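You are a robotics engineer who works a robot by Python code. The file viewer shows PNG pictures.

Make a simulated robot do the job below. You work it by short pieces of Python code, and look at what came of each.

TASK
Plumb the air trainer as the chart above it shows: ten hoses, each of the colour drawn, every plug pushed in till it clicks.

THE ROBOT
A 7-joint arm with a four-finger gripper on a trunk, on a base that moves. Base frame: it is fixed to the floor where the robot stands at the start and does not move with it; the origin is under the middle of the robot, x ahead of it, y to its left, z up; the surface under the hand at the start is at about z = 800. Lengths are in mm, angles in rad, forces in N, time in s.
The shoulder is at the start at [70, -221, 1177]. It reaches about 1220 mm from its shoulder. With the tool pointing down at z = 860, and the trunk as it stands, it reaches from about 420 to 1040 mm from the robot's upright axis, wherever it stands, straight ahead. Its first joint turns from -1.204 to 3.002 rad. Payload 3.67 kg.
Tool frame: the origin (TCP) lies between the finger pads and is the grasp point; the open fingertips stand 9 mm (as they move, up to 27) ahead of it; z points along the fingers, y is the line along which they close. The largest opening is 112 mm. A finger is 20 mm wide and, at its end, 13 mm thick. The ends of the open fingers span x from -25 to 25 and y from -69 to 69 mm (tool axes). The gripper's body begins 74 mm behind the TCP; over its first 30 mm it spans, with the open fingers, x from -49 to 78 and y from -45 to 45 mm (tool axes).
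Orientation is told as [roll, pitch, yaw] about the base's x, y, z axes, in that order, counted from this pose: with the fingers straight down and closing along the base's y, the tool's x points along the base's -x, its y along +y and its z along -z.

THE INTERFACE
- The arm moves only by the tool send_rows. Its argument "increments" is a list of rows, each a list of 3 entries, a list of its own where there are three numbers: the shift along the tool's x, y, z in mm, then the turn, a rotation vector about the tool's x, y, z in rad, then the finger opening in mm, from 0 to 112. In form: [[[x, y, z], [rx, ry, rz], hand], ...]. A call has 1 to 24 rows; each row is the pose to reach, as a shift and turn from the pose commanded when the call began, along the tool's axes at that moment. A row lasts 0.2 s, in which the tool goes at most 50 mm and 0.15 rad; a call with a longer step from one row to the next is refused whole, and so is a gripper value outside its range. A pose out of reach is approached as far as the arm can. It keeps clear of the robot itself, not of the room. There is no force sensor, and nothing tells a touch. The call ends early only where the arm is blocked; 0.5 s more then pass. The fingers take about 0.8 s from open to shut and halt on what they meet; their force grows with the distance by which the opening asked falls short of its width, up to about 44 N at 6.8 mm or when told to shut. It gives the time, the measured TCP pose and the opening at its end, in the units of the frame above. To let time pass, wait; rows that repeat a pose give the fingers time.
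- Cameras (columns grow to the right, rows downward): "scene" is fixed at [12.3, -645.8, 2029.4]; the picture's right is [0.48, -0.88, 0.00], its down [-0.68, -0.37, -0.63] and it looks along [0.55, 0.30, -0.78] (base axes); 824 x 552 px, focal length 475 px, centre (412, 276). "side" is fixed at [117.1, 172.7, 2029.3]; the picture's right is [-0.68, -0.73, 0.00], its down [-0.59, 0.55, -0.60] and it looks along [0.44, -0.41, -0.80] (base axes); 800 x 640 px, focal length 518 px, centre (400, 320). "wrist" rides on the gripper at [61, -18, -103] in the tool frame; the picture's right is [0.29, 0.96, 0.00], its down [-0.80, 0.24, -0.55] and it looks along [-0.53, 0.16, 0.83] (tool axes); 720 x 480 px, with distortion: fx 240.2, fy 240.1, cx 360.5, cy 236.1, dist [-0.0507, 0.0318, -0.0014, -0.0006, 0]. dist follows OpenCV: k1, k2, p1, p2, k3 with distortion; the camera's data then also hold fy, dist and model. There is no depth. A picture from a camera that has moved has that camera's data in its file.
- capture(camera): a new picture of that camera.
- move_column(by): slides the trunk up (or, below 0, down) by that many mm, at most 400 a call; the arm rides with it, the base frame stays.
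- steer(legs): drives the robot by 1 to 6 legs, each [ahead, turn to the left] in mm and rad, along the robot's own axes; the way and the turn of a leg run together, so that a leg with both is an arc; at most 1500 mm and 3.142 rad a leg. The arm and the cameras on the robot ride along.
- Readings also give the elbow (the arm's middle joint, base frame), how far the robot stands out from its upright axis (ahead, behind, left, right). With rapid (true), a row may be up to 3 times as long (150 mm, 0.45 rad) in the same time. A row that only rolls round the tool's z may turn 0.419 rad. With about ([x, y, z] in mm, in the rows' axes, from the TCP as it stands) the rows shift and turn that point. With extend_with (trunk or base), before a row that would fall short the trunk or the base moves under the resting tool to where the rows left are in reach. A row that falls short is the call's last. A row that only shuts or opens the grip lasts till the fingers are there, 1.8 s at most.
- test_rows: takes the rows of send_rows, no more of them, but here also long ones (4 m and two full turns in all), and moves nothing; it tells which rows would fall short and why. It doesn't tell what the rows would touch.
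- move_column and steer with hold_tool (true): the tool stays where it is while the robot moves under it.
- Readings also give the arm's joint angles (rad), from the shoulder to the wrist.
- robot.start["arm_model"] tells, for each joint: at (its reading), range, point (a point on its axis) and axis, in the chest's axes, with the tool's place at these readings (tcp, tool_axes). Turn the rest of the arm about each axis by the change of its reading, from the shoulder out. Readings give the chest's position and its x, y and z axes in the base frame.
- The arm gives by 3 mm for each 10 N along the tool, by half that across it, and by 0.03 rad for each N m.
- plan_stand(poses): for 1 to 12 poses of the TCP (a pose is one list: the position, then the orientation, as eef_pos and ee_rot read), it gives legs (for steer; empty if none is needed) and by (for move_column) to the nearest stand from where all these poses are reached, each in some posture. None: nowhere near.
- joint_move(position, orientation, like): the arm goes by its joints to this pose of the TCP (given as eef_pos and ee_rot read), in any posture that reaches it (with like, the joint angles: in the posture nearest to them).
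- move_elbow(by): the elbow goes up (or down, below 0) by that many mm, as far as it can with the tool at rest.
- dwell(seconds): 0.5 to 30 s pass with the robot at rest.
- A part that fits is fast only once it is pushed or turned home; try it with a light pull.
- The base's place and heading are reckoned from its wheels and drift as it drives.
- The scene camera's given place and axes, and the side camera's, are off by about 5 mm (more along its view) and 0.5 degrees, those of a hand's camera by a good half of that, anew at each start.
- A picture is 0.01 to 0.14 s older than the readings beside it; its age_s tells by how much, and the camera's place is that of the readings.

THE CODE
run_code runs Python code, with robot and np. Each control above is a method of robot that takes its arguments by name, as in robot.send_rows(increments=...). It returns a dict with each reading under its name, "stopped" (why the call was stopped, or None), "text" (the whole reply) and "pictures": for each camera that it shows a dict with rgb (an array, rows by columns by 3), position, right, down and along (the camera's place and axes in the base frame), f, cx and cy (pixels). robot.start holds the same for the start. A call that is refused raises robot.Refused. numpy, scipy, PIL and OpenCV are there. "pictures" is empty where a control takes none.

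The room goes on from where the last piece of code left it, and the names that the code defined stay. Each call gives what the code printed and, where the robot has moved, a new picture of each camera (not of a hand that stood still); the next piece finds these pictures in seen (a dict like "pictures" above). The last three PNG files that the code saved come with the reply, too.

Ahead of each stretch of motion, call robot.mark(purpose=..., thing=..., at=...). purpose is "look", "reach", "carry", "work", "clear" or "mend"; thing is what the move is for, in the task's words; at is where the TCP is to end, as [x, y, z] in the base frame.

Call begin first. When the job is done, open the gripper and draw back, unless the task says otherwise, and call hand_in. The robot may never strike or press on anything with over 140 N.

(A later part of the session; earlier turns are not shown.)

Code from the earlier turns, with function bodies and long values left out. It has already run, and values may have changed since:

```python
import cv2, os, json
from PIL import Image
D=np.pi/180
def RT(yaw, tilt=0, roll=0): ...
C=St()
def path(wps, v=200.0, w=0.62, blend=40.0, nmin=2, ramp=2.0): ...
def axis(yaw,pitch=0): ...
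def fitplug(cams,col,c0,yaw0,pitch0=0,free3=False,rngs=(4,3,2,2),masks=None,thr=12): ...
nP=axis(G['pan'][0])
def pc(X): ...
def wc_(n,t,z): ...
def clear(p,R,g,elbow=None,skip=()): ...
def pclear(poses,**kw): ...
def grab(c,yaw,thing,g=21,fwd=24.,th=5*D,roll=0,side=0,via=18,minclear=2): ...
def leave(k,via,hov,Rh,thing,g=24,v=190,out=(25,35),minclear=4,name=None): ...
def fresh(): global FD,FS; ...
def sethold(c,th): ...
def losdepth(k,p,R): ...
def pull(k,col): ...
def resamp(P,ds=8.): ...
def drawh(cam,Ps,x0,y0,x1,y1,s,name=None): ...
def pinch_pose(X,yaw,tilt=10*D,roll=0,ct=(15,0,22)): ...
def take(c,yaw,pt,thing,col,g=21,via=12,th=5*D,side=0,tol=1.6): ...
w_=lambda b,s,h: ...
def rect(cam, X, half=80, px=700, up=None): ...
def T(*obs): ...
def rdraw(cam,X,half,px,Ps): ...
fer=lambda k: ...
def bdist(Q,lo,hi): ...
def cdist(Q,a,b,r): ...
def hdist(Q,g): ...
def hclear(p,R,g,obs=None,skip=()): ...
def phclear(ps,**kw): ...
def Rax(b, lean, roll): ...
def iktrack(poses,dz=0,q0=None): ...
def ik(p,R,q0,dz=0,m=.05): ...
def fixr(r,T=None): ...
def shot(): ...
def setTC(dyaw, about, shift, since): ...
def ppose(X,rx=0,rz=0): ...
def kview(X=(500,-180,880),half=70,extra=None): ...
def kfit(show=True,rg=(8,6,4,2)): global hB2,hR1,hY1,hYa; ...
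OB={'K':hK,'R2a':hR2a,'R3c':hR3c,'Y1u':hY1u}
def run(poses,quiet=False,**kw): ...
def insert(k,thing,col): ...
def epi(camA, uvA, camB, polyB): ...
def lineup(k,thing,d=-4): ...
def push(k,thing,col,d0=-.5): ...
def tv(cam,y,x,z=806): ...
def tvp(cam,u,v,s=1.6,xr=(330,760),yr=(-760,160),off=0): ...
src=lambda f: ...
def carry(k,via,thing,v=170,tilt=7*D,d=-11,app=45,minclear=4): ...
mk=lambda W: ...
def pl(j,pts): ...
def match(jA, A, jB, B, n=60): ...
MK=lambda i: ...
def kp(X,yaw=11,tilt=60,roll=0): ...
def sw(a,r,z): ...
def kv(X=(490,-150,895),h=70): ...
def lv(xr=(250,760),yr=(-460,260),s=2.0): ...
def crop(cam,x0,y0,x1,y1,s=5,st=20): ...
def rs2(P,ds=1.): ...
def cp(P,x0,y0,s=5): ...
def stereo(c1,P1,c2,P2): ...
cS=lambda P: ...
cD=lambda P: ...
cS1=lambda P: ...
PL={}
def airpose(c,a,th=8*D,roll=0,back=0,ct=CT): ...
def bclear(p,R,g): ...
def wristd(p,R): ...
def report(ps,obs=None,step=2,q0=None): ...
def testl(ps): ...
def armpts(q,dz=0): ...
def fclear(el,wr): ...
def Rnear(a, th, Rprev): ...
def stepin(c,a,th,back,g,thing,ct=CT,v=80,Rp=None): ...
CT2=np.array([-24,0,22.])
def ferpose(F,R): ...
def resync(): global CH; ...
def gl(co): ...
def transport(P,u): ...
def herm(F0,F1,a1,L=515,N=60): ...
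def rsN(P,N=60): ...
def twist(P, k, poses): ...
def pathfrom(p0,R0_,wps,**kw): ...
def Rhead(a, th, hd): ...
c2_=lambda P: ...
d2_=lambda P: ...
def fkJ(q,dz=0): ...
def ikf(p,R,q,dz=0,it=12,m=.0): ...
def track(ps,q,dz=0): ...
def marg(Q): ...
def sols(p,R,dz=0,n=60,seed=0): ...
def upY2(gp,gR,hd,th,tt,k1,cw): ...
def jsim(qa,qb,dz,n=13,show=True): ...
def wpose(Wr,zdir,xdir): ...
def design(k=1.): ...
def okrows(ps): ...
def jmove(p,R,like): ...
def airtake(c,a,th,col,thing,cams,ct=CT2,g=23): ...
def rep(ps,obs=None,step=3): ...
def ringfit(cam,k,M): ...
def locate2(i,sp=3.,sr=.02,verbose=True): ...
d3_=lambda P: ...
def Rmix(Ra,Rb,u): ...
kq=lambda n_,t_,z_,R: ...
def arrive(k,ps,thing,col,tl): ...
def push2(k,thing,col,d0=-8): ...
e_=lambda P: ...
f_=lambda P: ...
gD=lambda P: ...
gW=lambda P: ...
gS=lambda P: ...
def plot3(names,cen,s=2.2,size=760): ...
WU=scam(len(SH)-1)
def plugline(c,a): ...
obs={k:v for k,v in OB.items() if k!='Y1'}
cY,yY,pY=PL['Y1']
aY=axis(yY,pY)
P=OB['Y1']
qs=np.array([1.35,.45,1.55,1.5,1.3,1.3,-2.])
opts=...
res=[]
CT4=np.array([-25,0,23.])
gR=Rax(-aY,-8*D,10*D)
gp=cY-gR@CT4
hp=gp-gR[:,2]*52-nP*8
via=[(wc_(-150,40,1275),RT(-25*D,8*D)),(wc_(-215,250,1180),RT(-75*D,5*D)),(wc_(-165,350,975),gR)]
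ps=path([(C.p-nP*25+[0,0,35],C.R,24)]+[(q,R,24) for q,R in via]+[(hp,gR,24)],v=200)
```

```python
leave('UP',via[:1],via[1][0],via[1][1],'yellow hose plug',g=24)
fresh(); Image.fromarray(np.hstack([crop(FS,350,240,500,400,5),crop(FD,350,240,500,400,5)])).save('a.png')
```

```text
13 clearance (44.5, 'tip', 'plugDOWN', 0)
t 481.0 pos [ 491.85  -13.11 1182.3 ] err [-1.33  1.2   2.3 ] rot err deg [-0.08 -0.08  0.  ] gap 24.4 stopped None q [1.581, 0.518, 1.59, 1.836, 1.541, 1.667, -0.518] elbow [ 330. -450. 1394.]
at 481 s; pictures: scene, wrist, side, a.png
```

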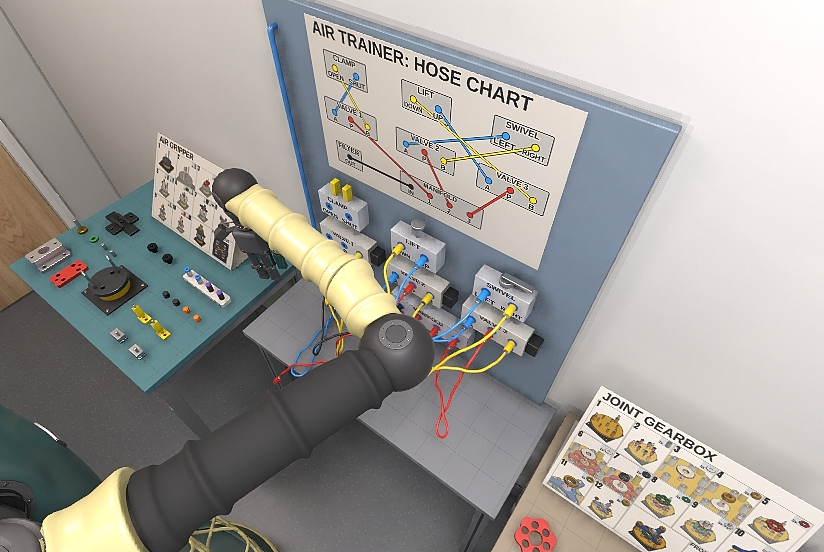

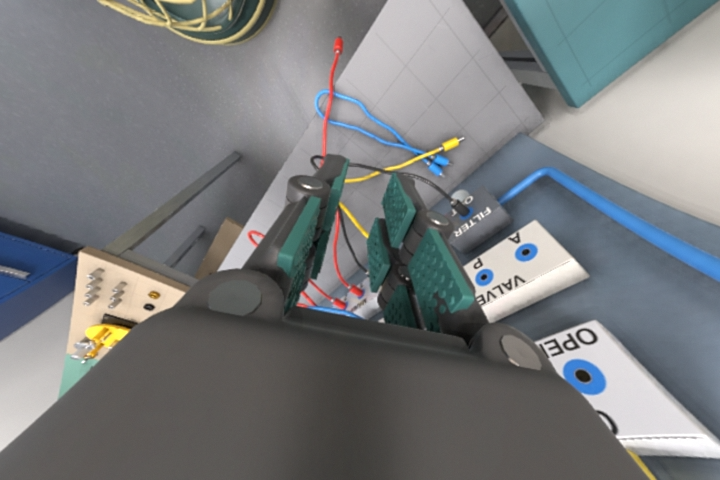

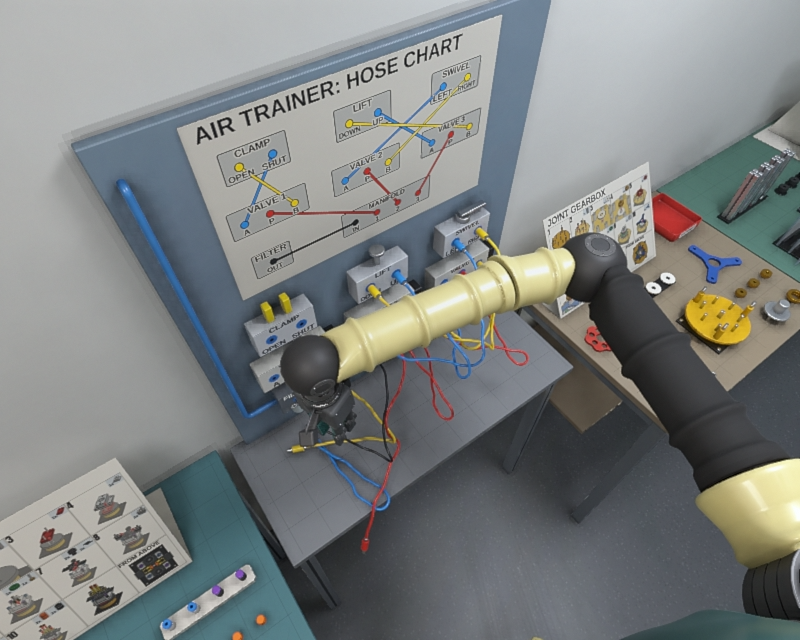

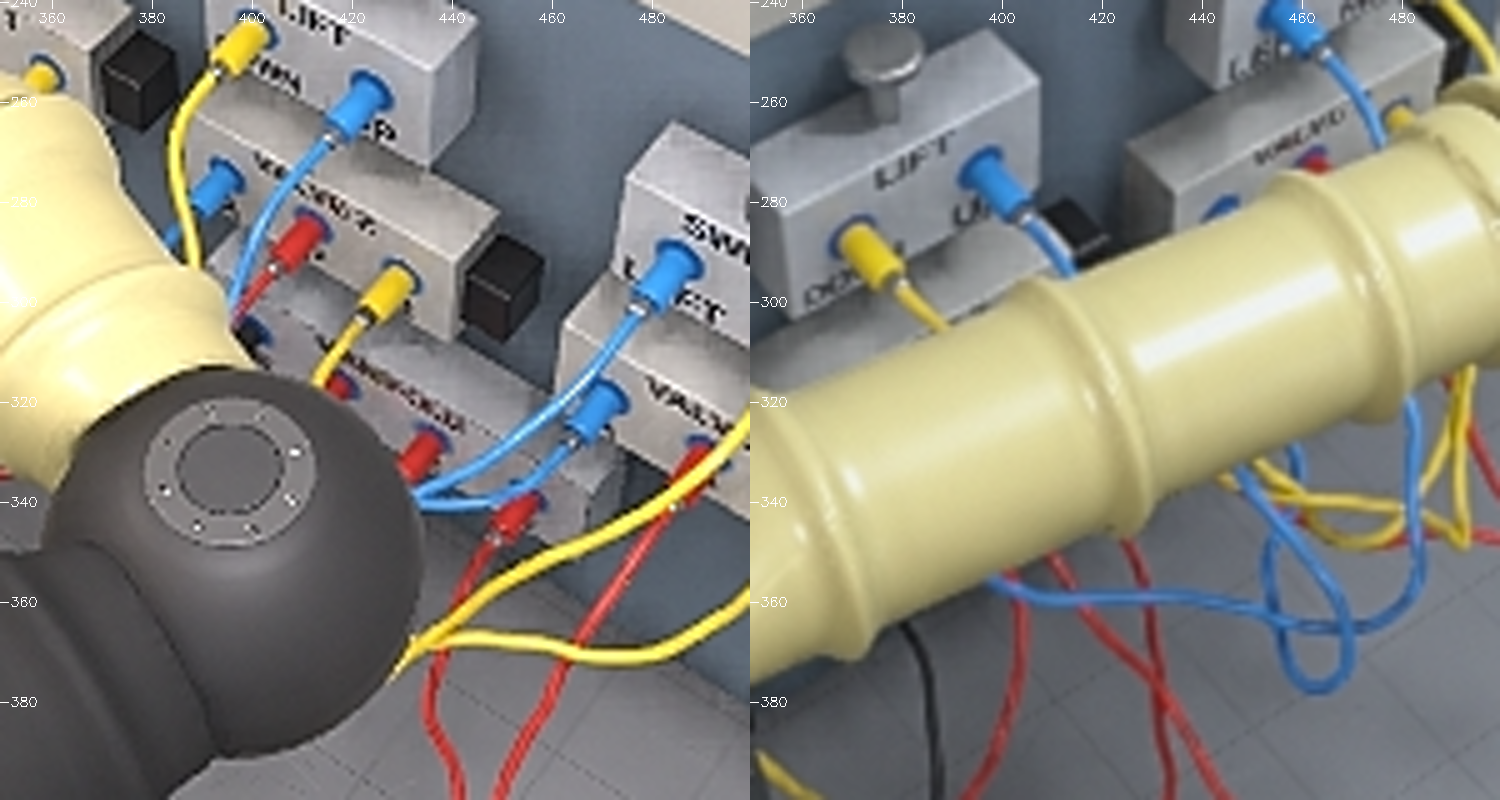

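```python
import inspect
fresh()
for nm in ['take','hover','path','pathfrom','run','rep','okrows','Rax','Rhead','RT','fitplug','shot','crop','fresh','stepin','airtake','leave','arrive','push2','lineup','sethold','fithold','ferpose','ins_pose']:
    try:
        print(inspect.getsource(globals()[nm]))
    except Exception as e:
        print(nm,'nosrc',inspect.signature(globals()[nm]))
print(cY,aY,gp,via,hp)
```

```text
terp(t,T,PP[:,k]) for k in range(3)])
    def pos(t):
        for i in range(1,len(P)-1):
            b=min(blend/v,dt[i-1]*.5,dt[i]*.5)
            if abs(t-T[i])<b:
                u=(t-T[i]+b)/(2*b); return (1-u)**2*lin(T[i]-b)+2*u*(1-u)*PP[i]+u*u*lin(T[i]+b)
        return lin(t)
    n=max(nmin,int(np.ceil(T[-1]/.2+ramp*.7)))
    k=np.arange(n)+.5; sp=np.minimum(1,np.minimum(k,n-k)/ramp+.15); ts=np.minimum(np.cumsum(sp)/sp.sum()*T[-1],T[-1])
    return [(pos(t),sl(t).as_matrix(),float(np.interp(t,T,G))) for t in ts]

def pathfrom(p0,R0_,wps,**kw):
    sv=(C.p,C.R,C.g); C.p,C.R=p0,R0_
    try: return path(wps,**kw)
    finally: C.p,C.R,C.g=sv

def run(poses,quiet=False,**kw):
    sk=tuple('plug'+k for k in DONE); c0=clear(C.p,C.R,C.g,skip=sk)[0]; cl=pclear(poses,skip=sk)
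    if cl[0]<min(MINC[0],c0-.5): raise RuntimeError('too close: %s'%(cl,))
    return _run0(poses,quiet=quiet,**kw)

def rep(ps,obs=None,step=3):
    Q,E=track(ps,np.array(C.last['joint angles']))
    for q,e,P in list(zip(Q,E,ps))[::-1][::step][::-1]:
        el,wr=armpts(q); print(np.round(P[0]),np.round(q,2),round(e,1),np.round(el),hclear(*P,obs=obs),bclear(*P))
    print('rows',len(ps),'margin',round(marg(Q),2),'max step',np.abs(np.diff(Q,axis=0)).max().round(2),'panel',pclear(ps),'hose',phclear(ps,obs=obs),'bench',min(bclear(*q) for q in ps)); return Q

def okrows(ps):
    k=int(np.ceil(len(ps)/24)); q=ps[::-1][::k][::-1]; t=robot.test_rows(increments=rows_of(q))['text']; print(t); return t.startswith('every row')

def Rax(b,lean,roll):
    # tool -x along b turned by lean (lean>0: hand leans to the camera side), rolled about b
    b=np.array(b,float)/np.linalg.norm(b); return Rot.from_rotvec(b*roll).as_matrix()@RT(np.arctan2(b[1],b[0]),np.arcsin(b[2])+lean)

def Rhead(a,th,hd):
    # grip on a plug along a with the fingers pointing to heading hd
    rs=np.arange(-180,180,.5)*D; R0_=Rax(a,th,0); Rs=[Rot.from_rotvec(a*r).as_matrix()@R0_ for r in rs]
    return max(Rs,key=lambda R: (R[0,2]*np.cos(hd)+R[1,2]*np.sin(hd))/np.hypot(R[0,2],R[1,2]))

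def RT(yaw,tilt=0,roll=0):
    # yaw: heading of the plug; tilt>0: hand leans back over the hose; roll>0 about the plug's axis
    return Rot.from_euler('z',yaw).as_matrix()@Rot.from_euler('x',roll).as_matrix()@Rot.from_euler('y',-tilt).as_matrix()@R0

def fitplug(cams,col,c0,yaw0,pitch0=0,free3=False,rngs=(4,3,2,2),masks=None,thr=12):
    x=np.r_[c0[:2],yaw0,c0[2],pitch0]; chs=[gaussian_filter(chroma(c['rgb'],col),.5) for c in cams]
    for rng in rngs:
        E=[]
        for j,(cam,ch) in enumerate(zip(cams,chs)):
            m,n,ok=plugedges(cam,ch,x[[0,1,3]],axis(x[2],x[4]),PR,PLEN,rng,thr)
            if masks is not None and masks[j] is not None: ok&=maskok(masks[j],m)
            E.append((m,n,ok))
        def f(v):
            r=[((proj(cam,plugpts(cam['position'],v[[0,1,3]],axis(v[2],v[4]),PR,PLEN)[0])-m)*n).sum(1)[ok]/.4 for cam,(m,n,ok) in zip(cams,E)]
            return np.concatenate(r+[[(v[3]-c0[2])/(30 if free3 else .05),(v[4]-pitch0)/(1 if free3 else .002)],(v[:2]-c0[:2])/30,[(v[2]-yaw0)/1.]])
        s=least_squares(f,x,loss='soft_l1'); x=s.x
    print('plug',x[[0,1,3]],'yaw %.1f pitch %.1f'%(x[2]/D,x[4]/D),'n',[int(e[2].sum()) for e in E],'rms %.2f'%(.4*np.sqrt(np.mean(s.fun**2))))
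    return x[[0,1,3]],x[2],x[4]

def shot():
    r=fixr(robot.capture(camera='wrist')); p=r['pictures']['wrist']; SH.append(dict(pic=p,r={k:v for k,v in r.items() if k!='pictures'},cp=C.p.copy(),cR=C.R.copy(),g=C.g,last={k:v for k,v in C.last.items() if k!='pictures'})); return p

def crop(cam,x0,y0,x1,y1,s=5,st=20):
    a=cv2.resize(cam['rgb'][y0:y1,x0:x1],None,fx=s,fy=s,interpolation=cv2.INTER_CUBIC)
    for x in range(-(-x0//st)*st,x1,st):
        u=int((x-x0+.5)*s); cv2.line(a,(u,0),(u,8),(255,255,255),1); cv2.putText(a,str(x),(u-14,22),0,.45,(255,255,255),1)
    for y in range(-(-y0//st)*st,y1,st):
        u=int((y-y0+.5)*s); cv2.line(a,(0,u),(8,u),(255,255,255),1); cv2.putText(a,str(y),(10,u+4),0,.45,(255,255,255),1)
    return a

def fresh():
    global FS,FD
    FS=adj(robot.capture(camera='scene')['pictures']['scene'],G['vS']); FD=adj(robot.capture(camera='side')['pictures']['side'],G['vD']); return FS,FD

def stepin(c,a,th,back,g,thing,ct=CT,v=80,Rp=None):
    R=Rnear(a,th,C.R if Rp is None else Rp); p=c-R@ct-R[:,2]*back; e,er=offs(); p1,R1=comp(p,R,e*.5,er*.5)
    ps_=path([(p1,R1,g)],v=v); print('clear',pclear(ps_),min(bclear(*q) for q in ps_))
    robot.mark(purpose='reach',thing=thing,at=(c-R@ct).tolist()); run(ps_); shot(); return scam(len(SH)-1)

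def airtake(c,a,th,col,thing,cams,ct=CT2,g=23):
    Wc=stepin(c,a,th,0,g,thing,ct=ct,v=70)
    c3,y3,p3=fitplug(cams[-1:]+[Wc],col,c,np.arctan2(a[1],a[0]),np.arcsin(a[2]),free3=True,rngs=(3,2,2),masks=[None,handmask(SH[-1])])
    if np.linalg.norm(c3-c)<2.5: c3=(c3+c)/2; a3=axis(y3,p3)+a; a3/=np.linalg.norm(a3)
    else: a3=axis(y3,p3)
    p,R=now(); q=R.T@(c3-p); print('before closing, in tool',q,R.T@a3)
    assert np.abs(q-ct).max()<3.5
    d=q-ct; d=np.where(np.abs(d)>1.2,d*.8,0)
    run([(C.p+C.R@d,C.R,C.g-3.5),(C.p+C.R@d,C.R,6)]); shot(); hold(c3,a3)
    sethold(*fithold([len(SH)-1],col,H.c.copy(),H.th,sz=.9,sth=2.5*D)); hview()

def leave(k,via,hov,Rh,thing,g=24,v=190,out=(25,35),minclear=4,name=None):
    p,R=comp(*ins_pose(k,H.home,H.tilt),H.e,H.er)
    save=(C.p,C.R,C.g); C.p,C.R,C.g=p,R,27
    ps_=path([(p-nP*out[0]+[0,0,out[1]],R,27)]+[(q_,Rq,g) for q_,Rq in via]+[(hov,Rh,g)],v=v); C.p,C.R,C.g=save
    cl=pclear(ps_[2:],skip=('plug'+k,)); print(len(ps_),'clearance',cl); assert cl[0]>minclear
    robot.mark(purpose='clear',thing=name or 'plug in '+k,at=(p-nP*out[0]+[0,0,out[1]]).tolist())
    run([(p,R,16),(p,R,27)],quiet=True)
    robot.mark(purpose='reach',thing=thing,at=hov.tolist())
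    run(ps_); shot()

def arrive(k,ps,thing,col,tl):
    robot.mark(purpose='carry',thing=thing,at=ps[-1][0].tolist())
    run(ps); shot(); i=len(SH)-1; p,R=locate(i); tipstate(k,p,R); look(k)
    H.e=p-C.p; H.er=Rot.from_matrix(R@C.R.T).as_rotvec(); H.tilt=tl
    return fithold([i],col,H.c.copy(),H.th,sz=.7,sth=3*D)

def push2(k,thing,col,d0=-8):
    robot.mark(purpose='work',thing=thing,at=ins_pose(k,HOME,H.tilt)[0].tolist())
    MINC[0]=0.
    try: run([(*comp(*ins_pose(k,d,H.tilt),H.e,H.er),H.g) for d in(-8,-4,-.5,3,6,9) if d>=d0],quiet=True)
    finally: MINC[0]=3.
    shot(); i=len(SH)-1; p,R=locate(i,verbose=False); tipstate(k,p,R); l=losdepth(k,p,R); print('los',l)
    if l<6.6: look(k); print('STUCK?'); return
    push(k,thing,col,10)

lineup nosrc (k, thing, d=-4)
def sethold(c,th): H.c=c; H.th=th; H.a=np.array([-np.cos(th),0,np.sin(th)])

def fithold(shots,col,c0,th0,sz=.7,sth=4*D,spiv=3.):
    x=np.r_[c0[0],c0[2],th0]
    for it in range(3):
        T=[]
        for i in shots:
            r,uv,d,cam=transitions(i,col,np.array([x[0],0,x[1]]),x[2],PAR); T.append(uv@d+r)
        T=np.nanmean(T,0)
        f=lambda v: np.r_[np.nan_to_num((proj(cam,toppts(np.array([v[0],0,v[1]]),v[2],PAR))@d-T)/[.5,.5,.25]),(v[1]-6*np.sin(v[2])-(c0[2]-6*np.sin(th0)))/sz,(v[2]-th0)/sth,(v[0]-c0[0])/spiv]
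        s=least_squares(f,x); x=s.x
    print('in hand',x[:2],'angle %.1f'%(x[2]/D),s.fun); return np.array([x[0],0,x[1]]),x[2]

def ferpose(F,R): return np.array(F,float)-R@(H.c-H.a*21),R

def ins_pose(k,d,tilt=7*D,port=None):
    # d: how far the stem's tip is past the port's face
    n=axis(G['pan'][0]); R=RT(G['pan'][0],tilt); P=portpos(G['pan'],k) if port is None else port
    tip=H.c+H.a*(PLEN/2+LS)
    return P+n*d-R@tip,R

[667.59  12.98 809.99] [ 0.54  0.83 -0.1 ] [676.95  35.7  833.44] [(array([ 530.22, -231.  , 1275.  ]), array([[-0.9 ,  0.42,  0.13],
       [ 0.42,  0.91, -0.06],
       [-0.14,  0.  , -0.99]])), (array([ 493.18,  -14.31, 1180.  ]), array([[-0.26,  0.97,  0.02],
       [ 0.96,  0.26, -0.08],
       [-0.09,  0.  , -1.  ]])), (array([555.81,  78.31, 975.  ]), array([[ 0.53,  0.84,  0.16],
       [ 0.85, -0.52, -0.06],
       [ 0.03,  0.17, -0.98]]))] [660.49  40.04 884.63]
at 481 s; pictures: none, as the robot has not moved
```

```python
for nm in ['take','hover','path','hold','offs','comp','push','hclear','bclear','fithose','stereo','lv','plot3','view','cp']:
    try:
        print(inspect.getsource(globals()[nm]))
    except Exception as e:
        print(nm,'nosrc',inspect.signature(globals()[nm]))
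from PIL import Image
Image.fromarray(cv2.resize(FS['rgb'],None,fx=2,fy=2,interpolation=cv2.INTER_CUBIC)).save('a.png')
Image.fromarray(cv2.resize(FD['rgb'],None,fx=2,fy=2,interpolation=cv2.INTER_CUBIC)).save('b.png')
```

```text
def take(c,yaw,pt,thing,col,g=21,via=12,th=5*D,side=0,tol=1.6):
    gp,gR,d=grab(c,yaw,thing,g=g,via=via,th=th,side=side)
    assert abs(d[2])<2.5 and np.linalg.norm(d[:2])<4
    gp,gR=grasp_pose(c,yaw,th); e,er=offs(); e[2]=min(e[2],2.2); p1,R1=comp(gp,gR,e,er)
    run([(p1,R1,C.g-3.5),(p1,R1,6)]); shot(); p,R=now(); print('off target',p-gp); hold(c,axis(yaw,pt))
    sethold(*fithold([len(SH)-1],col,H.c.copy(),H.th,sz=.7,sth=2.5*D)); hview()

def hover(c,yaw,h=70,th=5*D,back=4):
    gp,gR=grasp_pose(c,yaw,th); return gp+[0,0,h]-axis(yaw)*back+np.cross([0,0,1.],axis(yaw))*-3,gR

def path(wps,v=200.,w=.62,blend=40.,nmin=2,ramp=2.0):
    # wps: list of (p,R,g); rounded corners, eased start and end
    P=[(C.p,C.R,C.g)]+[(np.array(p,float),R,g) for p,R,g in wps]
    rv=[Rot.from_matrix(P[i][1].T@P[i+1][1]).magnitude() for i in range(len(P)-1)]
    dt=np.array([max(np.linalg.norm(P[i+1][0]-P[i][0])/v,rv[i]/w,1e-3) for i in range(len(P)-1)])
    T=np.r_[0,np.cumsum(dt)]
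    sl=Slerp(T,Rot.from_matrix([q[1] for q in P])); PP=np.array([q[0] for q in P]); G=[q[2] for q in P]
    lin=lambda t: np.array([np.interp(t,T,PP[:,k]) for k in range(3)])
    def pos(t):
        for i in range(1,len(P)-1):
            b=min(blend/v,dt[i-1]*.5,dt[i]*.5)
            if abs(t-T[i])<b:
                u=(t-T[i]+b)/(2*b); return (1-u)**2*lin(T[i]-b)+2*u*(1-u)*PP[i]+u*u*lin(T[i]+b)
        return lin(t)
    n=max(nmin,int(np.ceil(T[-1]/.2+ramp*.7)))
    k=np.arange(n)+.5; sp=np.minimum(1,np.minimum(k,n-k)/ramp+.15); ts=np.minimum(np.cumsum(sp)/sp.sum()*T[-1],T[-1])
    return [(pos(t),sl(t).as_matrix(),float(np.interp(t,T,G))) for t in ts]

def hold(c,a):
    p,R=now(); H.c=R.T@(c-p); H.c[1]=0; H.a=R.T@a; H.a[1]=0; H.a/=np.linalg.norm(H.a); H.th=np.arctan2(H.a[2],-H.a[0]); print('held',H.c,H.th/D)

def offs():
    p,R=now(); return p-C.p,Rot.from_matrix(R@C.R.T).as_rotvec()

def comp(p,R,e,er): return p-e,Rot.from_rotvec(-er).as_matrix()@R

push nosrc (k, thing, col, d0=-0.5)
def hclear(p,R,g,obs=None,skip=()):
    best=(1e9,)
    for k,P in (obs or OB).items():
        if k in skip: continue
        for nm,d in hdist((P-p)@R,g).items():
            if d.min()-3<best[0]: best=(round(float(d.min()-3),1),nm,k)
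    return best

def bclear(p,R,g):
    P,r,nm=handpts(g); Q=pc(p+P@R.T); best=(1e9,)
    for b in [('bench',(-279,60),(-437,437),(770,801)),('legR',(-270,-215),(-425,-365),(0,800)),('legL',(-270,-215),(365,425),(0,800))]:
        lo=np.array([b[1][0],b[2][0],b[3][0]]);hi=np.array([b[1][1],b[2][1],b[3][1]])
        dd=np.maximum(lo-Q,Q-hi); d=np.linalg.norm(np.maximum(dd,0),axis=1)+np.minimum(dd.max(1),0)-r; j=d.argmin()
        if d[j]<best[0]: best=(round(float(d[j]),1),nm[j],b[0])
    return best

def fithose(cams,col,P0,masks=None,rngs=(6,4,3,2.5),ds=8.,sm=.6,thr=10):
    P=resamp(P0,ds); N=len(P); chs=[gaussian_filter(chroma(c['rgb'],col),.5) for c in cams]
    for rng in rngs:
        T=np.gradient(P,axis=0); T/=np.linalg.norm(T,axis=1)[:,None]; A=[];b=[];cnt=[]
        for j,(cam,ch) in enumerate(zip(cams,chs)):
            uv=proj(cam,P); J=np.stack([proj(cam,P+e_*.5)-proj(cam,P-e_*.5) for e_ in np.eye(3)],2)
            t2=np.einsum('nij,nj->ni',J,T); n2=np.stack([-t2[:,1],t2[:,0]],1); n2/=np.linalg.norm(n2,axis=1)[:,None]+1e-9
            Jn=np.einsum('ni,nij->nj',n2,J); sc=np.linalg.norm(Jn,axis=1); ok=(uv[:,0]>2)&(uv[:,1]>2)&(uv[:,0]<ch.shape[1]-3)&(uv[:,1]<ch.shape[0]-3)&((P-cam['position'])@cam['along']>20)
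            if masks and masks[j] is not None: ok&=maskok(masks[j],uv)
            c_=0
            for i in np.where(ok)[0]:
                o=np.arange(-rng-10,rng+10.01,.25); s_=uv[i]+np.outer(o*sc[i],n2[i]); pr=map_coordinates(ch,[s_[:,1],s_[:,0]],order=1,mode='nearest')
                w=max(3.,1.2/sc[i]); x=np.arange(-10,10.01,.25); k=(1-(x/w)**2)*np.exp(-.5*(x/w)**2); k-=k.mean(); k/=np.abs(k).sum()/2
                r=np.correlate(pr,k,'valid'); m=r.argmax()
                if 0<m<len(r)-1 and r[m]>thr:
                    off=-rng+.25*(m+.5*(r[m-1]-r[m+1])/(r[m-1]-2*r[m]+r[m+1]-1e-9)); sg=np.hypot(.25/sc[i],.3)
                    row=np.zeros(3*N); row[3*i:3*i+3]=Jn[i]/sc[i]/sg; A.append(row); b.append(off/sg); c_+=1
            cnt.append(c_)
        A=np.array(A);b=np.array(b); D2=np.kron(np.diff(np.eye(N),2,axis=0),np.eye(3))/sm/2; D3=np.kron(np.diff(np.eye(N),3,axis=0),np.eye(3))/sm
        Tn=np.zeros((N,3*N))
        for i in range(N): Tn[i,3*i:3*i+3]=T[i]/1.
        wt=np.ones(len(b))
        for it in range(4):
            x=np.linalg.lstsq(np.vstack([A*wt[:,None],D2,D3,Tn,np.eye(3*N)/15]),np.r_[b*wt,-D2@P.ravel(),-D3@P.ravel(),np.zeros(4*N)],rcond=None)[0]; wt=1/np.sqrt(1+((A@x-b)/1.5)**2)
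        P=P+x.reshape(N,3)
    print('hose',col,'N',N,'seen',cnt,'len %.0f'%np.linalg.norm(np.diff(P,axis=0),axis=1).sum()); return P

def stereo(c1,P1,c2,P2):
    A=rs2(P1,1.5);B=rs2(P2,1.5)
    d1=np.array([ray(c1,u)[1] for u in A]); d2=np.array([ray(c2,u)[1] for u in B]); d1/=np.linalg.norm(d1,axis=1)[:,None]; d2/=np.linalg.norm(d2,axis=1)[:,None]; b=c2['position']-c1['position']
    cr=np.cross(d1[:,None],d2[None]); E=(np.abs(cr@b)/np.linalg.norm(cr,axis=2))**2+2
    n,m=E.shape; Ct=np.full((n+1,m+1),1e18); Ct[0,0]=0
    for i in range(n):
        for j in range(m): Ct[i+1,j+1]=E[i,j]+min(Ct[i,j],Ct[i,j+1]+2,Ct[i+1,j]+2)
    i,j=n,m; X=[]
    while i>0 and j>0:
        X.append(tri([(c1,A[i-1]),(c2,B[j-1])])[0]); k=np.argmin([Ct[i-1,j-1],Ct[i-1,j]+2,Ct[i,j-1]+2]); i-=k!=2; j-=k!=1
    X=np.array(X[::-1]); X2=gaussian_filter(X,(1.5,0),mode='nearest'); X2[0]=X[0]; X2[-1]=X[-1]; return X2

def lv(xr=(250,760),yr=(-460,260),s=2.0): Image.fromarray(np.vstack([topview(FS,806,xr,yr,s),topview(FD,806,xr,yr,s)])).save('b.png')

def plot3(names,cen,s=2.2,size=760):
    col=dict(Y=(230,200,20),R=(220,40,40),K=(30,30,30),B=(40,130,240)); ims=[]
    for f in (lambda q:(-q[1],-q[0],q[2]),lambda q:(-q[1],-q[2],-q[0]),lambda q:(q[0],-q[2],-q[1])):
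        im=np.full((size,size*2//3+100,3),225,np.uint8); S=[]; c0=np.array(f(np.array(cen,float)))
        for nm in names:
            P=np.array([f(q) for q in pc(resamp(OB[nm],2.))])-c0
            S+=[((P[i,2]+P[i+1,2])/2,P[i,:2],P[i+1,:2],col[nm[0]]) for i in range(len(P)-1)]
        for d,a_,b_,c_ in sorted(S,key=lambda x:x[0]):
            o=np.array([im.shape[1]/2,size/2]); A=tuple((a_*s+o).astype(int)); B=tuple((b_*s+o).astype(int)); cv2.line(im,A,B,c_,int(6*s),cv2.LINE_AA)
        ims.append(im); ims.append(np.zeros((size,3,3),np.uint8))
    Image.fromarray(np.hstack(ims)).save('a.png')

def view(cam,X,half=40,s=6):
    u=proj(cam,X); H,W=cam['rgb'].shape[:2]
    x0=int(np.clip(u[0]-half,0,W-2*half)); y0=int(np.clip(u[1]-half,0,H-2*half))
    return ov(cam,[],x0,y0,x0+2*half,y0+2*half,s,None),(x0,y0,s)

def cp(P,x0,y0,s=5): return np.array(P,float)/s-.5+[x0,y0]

at 481 s; pictures: a.png, b.png
```

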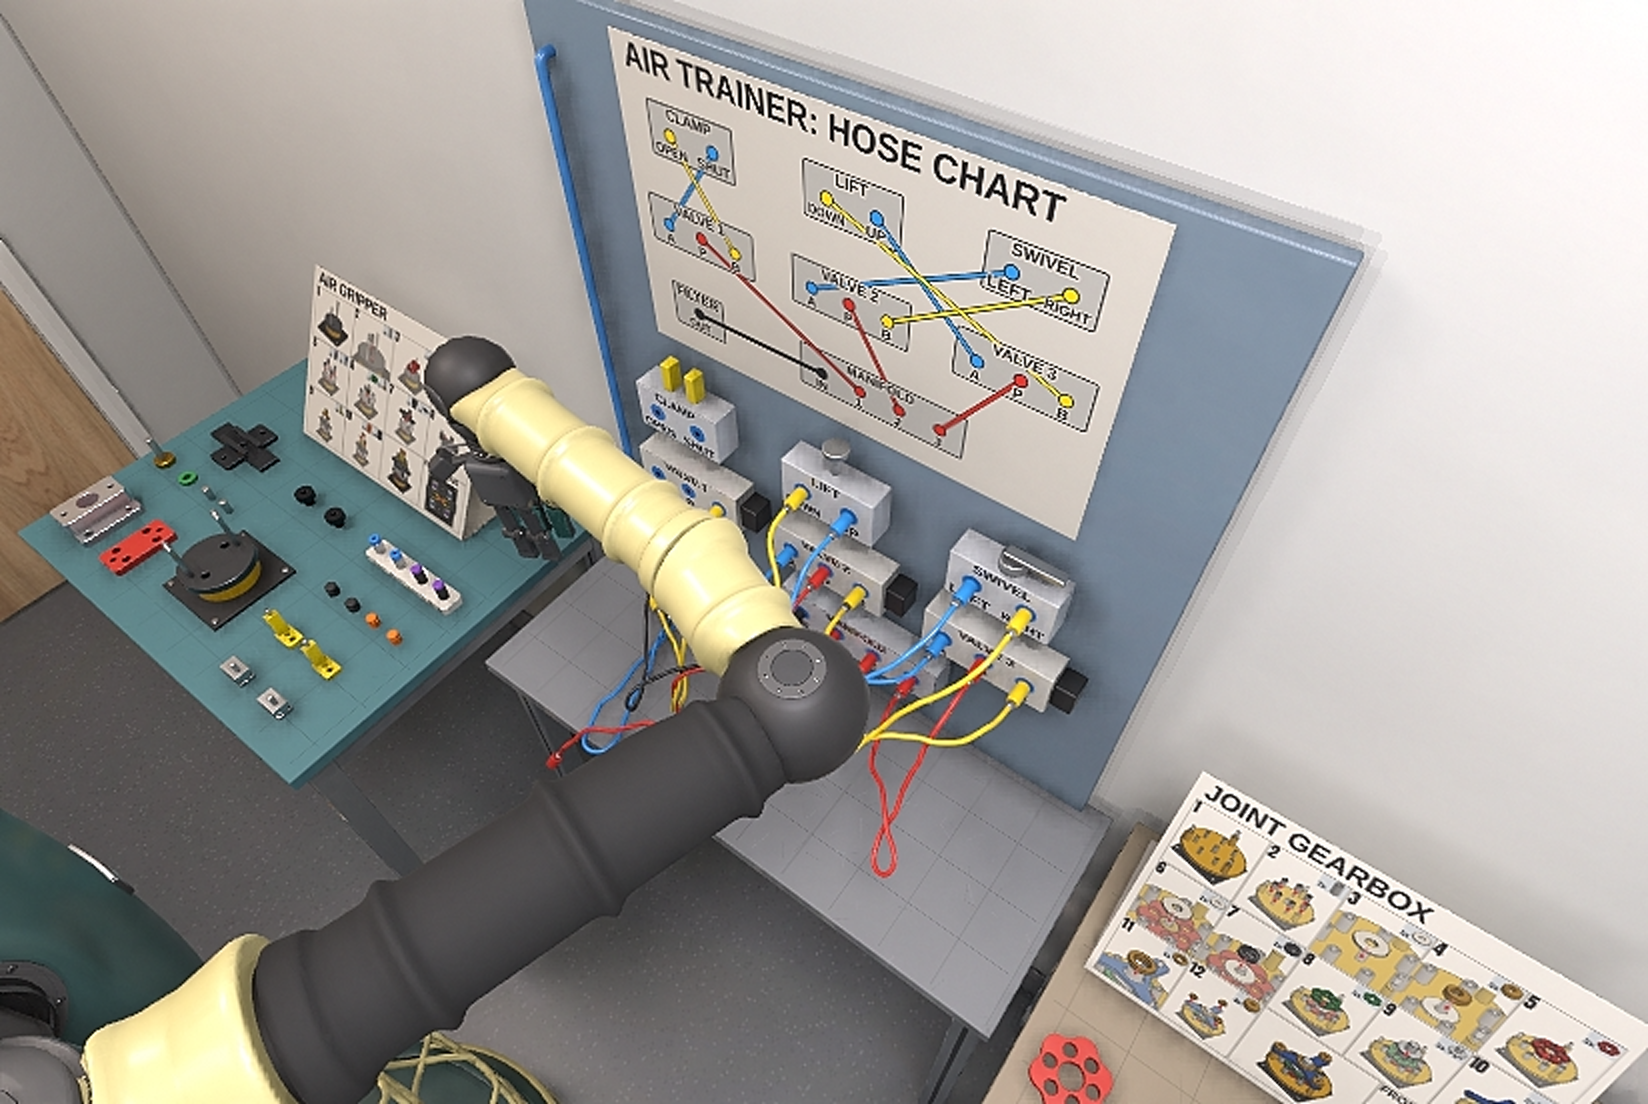

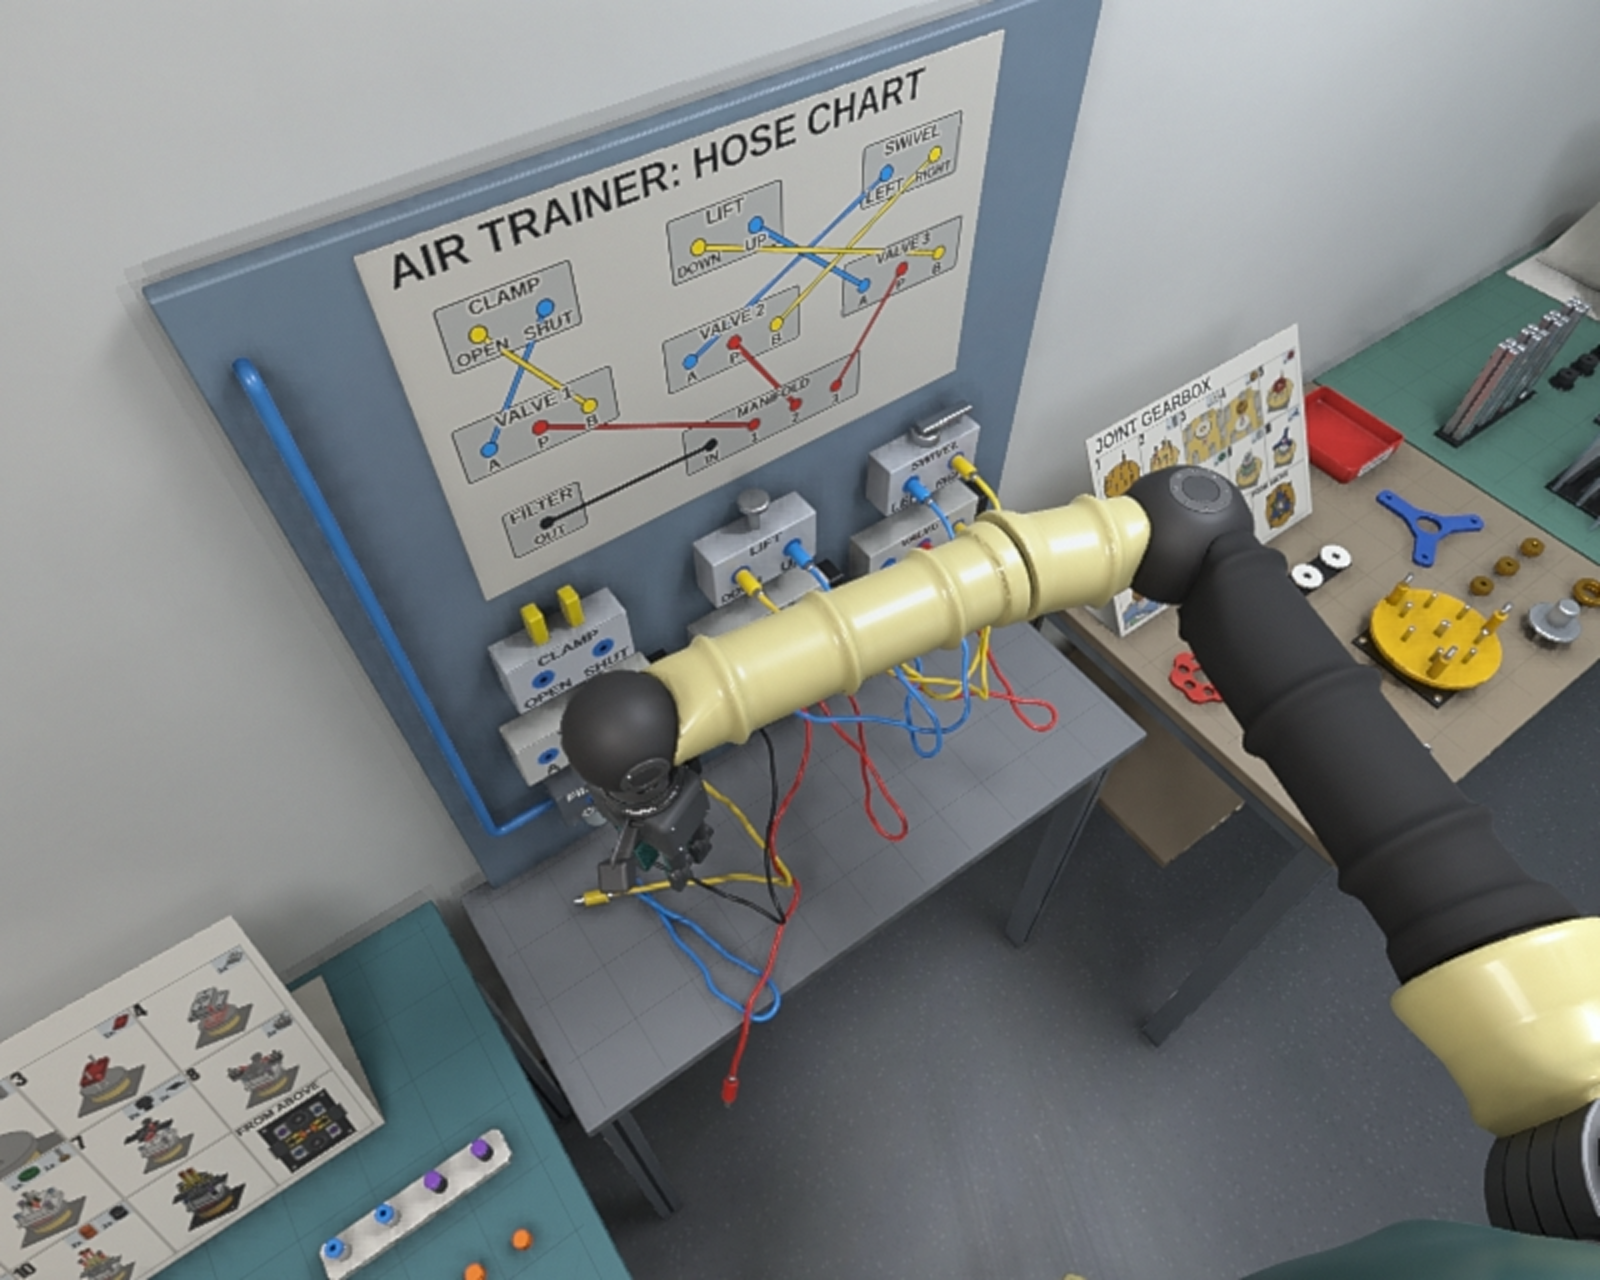

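```python
Image.fromarray(crop(FD,270,340,460,570,s=5)).save('b.png')
p_=robot.capture(camera='wrist')['pictures']['wrist']
Image.fromarray(cv2.resize(p_['rgb'],None,fx=2,fy=2,interpolation=cv2.INTER_CUBIC)).save('c.png')
plot3(['K','R1','Y1','B1'],(-150,150,900),s=1.5,size=760)
for k in ['K','R1','Y1','B1','B2','R2']:
    print(k, np.round(pc(resamp(OB[k],40.))).astype(int).tolist())
```

```text
K [[-34, 43, 942], [-73, 51, 943], [-108, 71, 935], [-139, 97, 935], [-169, 125, 935], [-205, 144, 933], [-236, 153, 918], [-203, 166, 899], [-169, 186, 897], [-141, 208, 916], [-111, 232, 929], [-76, 248, 941], [-36, 244, 948]]
R1 [[-36, -16, 956], [-71, -5, 942], [-100, 22, 939], [-124, 55, 937], [-143, 90, 939], [-170, 116, 926], [-191, 112, 895], [-209, 111, 863], [-226, 145, 851], [-247, 175, 833], [-263, 209, 820], [-281, 235, 796], [-294, 256, 764], [-300, 275, 729]]
Y1 [[-35, 177, 1074], [-70, 169, 1061], [-100, 160, 1036], [-118, 145, 1005], [-134, 132, 971], [-156, 125, 940], [-180, 115, 910], [-192, 116, 878], [-163, 131, 856], [-135, 152, 838], [-113, 182, 825], [-91, 214, 822], [-73, 249, 815], [-55, 283, 811]]
B1 [[-50, 247, 803], [-89, 247, 806], [-128, 246, 803], [-168, 243, 802], [-207, 241, 801], [-245, 236, 801], [-281, 220, 801], [-275, 186, 801], [-237, 189, 802], [-201, 207, 803], [-163, 217, 805], [-127, 231, 807], [-91, 248, 808], [-54, 261, 809]]
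B2 [[-36, -175, 1073], [-75, -173, 1069], [-109, -156, 1065], [-138, -131, 1062], [-168, -106, 1058], [-201, -85, 1057], [-234, -68, 1067], [-262, -53, 1090], [-252, -52, 1123], [-220, -56, 1146], [-185, -52, 1162], [-149, -45, 1175], [-113, -39, 1189], [-75, -35, 1198], [-36, -33, 1199]]
R2 [[-35, 0, 1072], [-73, 1, 1062], [-109, -1, 1044], [-142, -6, 1023], [-173, -16, 1000], [-209, -15, 983], [-246, -13, 970], [-244, 17, 978], [-206, 9, 979], [-174, -13, 970], [-143, -35, 959], [-110, -56, 950], [-75, -74, 945], [-36, -81, 946]]
at 481 s; pictures: b.png, c.png, a.png
```

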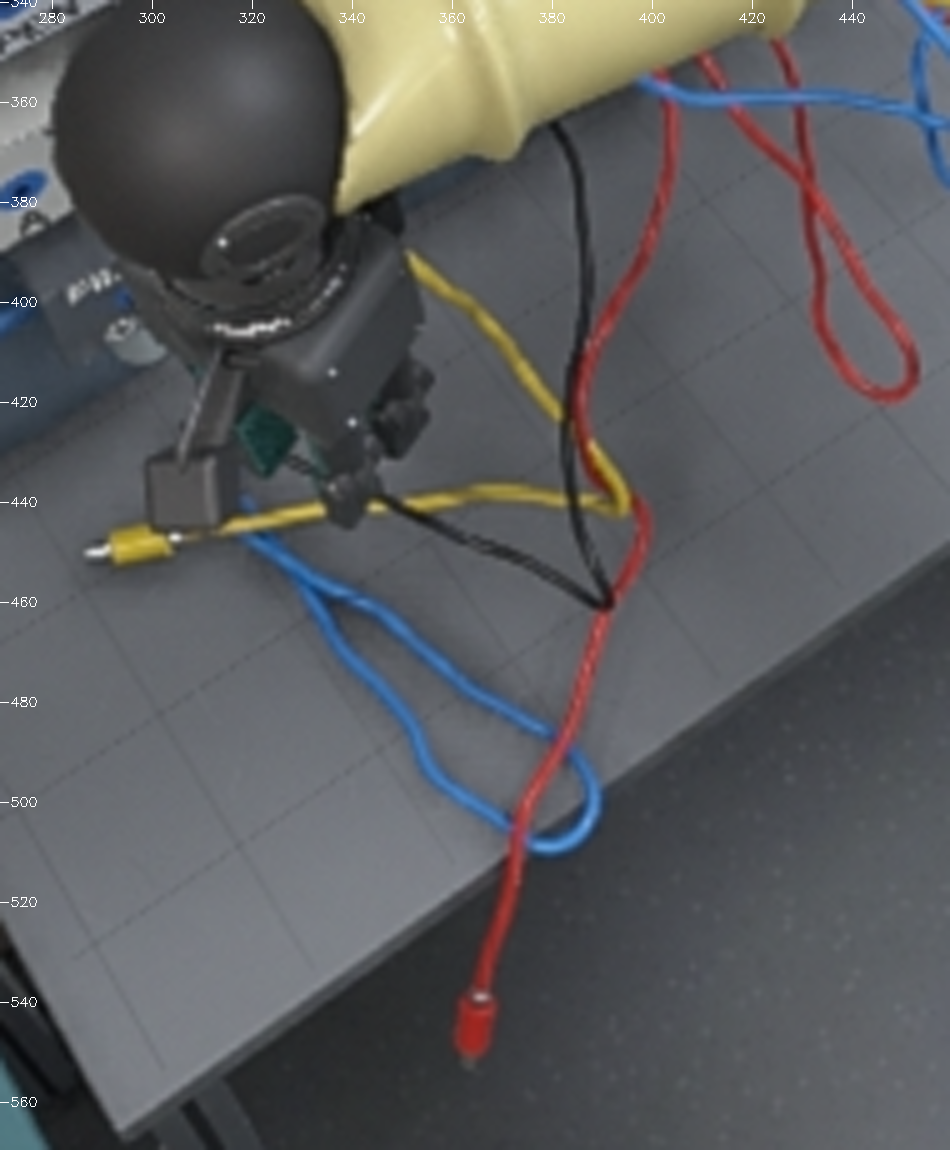

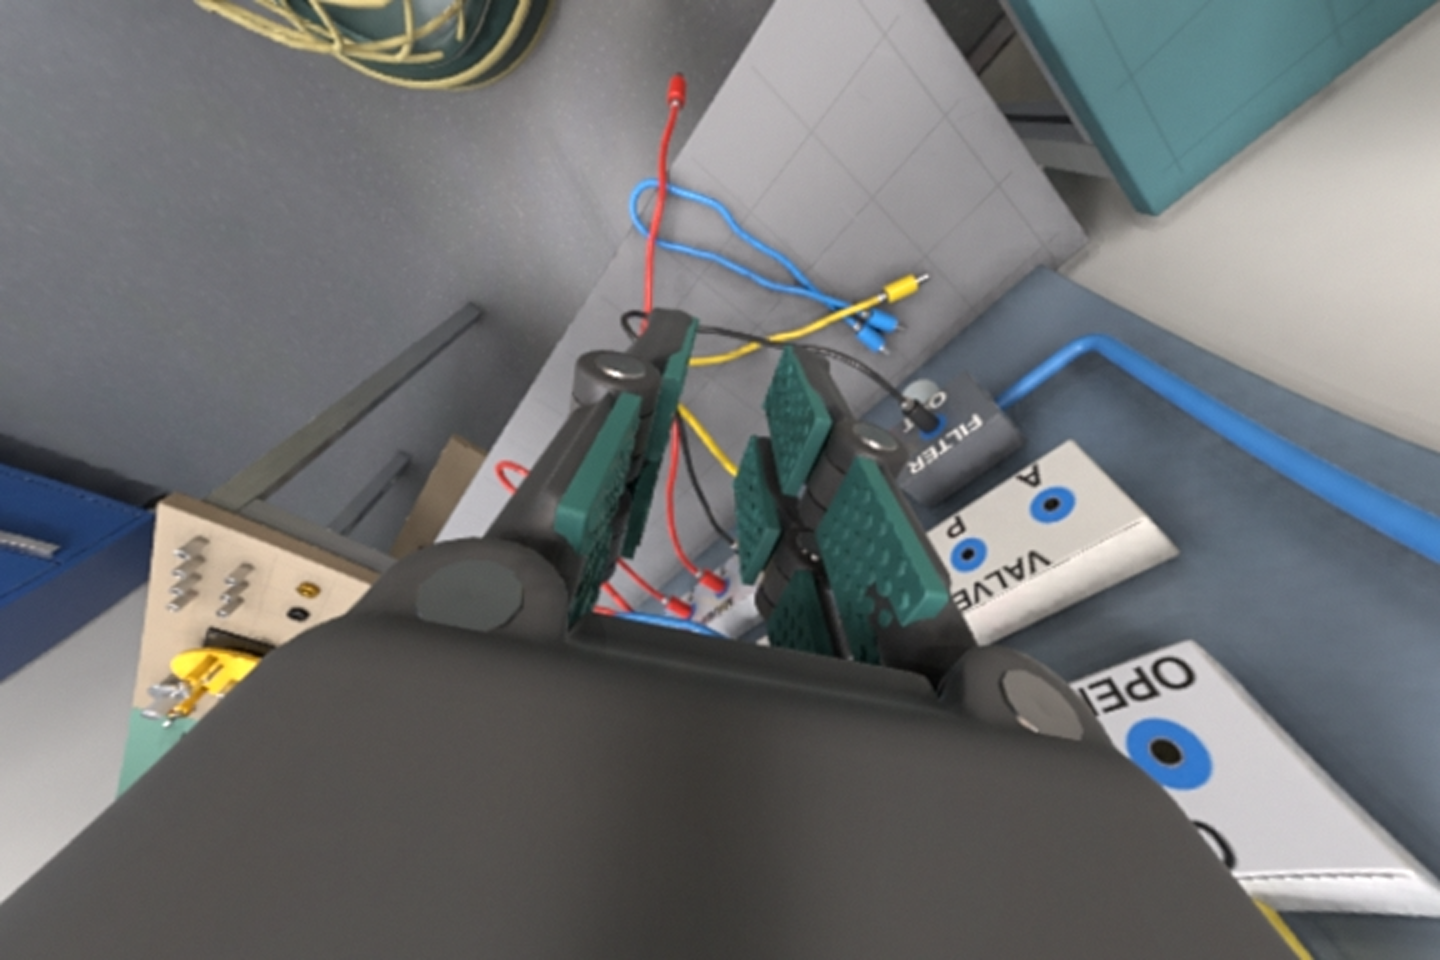

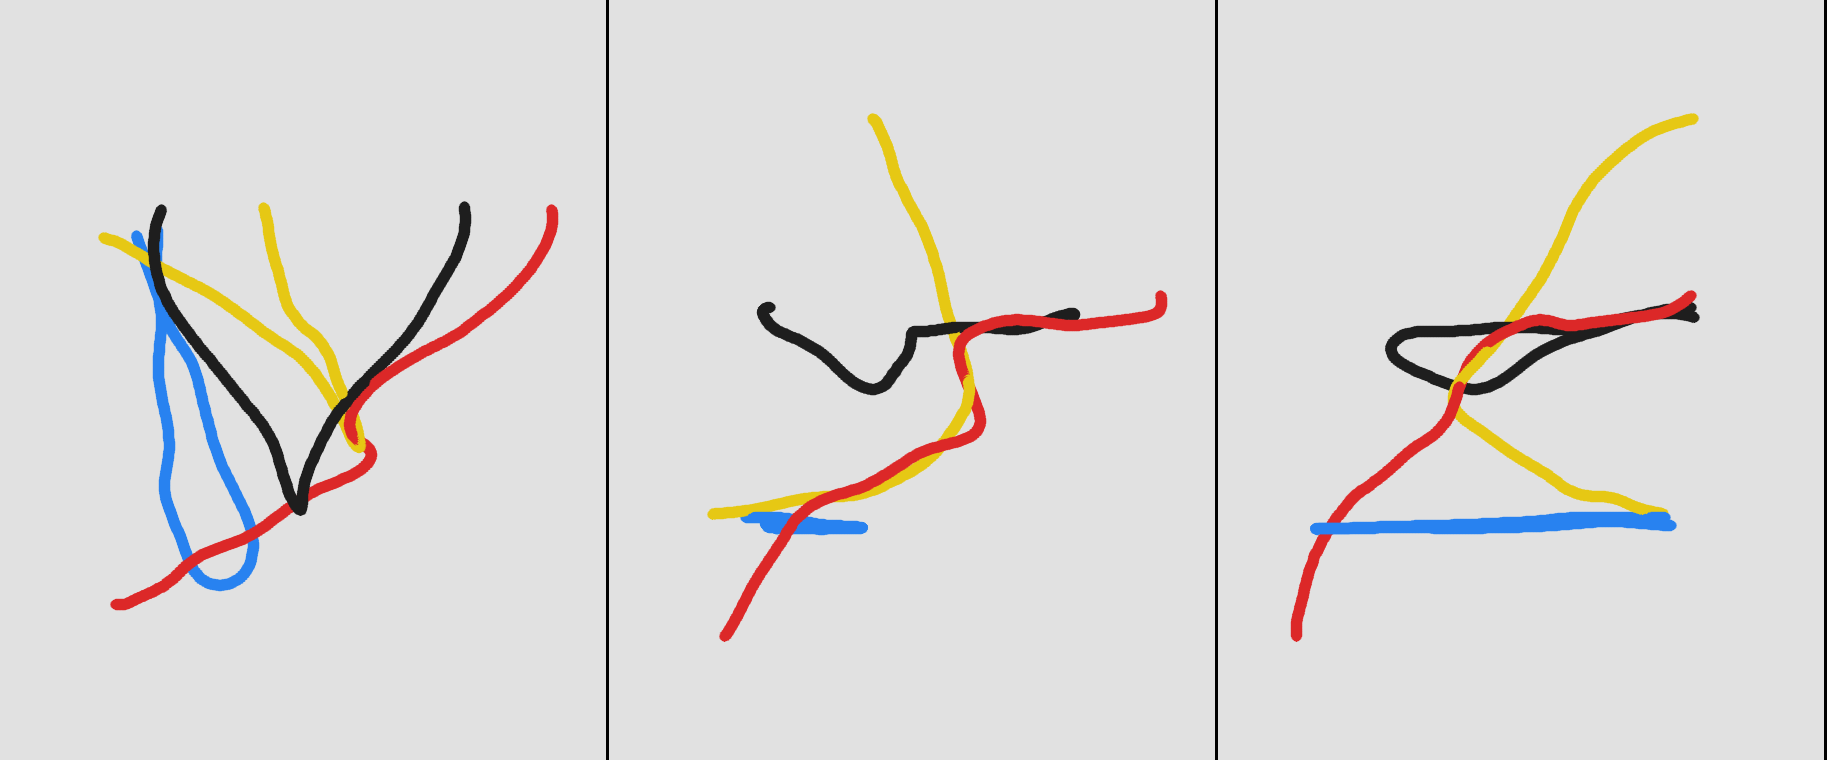

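```python
ps=path([(via[2][0],gR,22),(hp,gR,20)],v=190)
Q=rep(ps,step=2); okrows(ps)
print([fclear(q) for q in Q[::3]] if 'fclear' in globals() else '')
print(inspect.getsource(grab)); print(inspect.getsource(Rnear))
```

```text
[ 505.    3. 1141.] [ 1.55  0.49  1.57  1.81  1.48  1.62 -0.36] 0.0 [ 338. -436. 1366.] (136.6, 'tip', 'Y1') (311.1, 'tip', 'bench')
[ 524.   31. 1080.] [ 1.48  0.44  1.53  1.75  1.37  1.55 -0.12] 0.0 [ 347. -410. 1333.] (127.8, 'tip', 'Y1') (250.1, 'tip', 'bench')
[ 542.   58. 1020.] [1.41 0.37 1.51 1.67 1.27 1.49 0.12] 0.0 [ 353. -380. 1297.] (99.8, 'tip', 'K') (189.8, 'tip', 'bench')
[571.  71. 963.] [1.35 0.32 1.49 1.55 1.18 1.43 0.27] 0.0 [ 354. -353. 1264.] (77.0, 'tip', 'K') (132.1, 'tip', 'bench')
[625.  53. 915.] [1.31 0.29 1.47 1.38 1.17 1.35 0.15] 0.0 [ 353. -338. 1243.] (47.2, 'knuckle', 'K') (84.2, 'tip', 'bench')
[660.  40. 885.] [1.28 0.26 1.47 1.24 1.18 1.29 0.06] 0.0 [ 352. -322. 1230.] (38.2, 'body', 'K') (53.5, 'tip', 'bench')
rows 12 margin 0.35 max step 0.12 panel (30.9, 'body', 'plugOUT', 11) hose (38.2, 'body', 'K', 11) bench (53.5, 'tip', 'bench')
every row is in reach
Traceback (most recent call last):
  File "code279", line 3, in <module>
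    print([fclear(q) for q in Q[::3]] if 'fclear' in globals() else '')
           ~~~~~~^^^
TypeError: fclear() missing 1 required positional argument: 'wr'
at 481 s; pictures: scene, wrist, side
```

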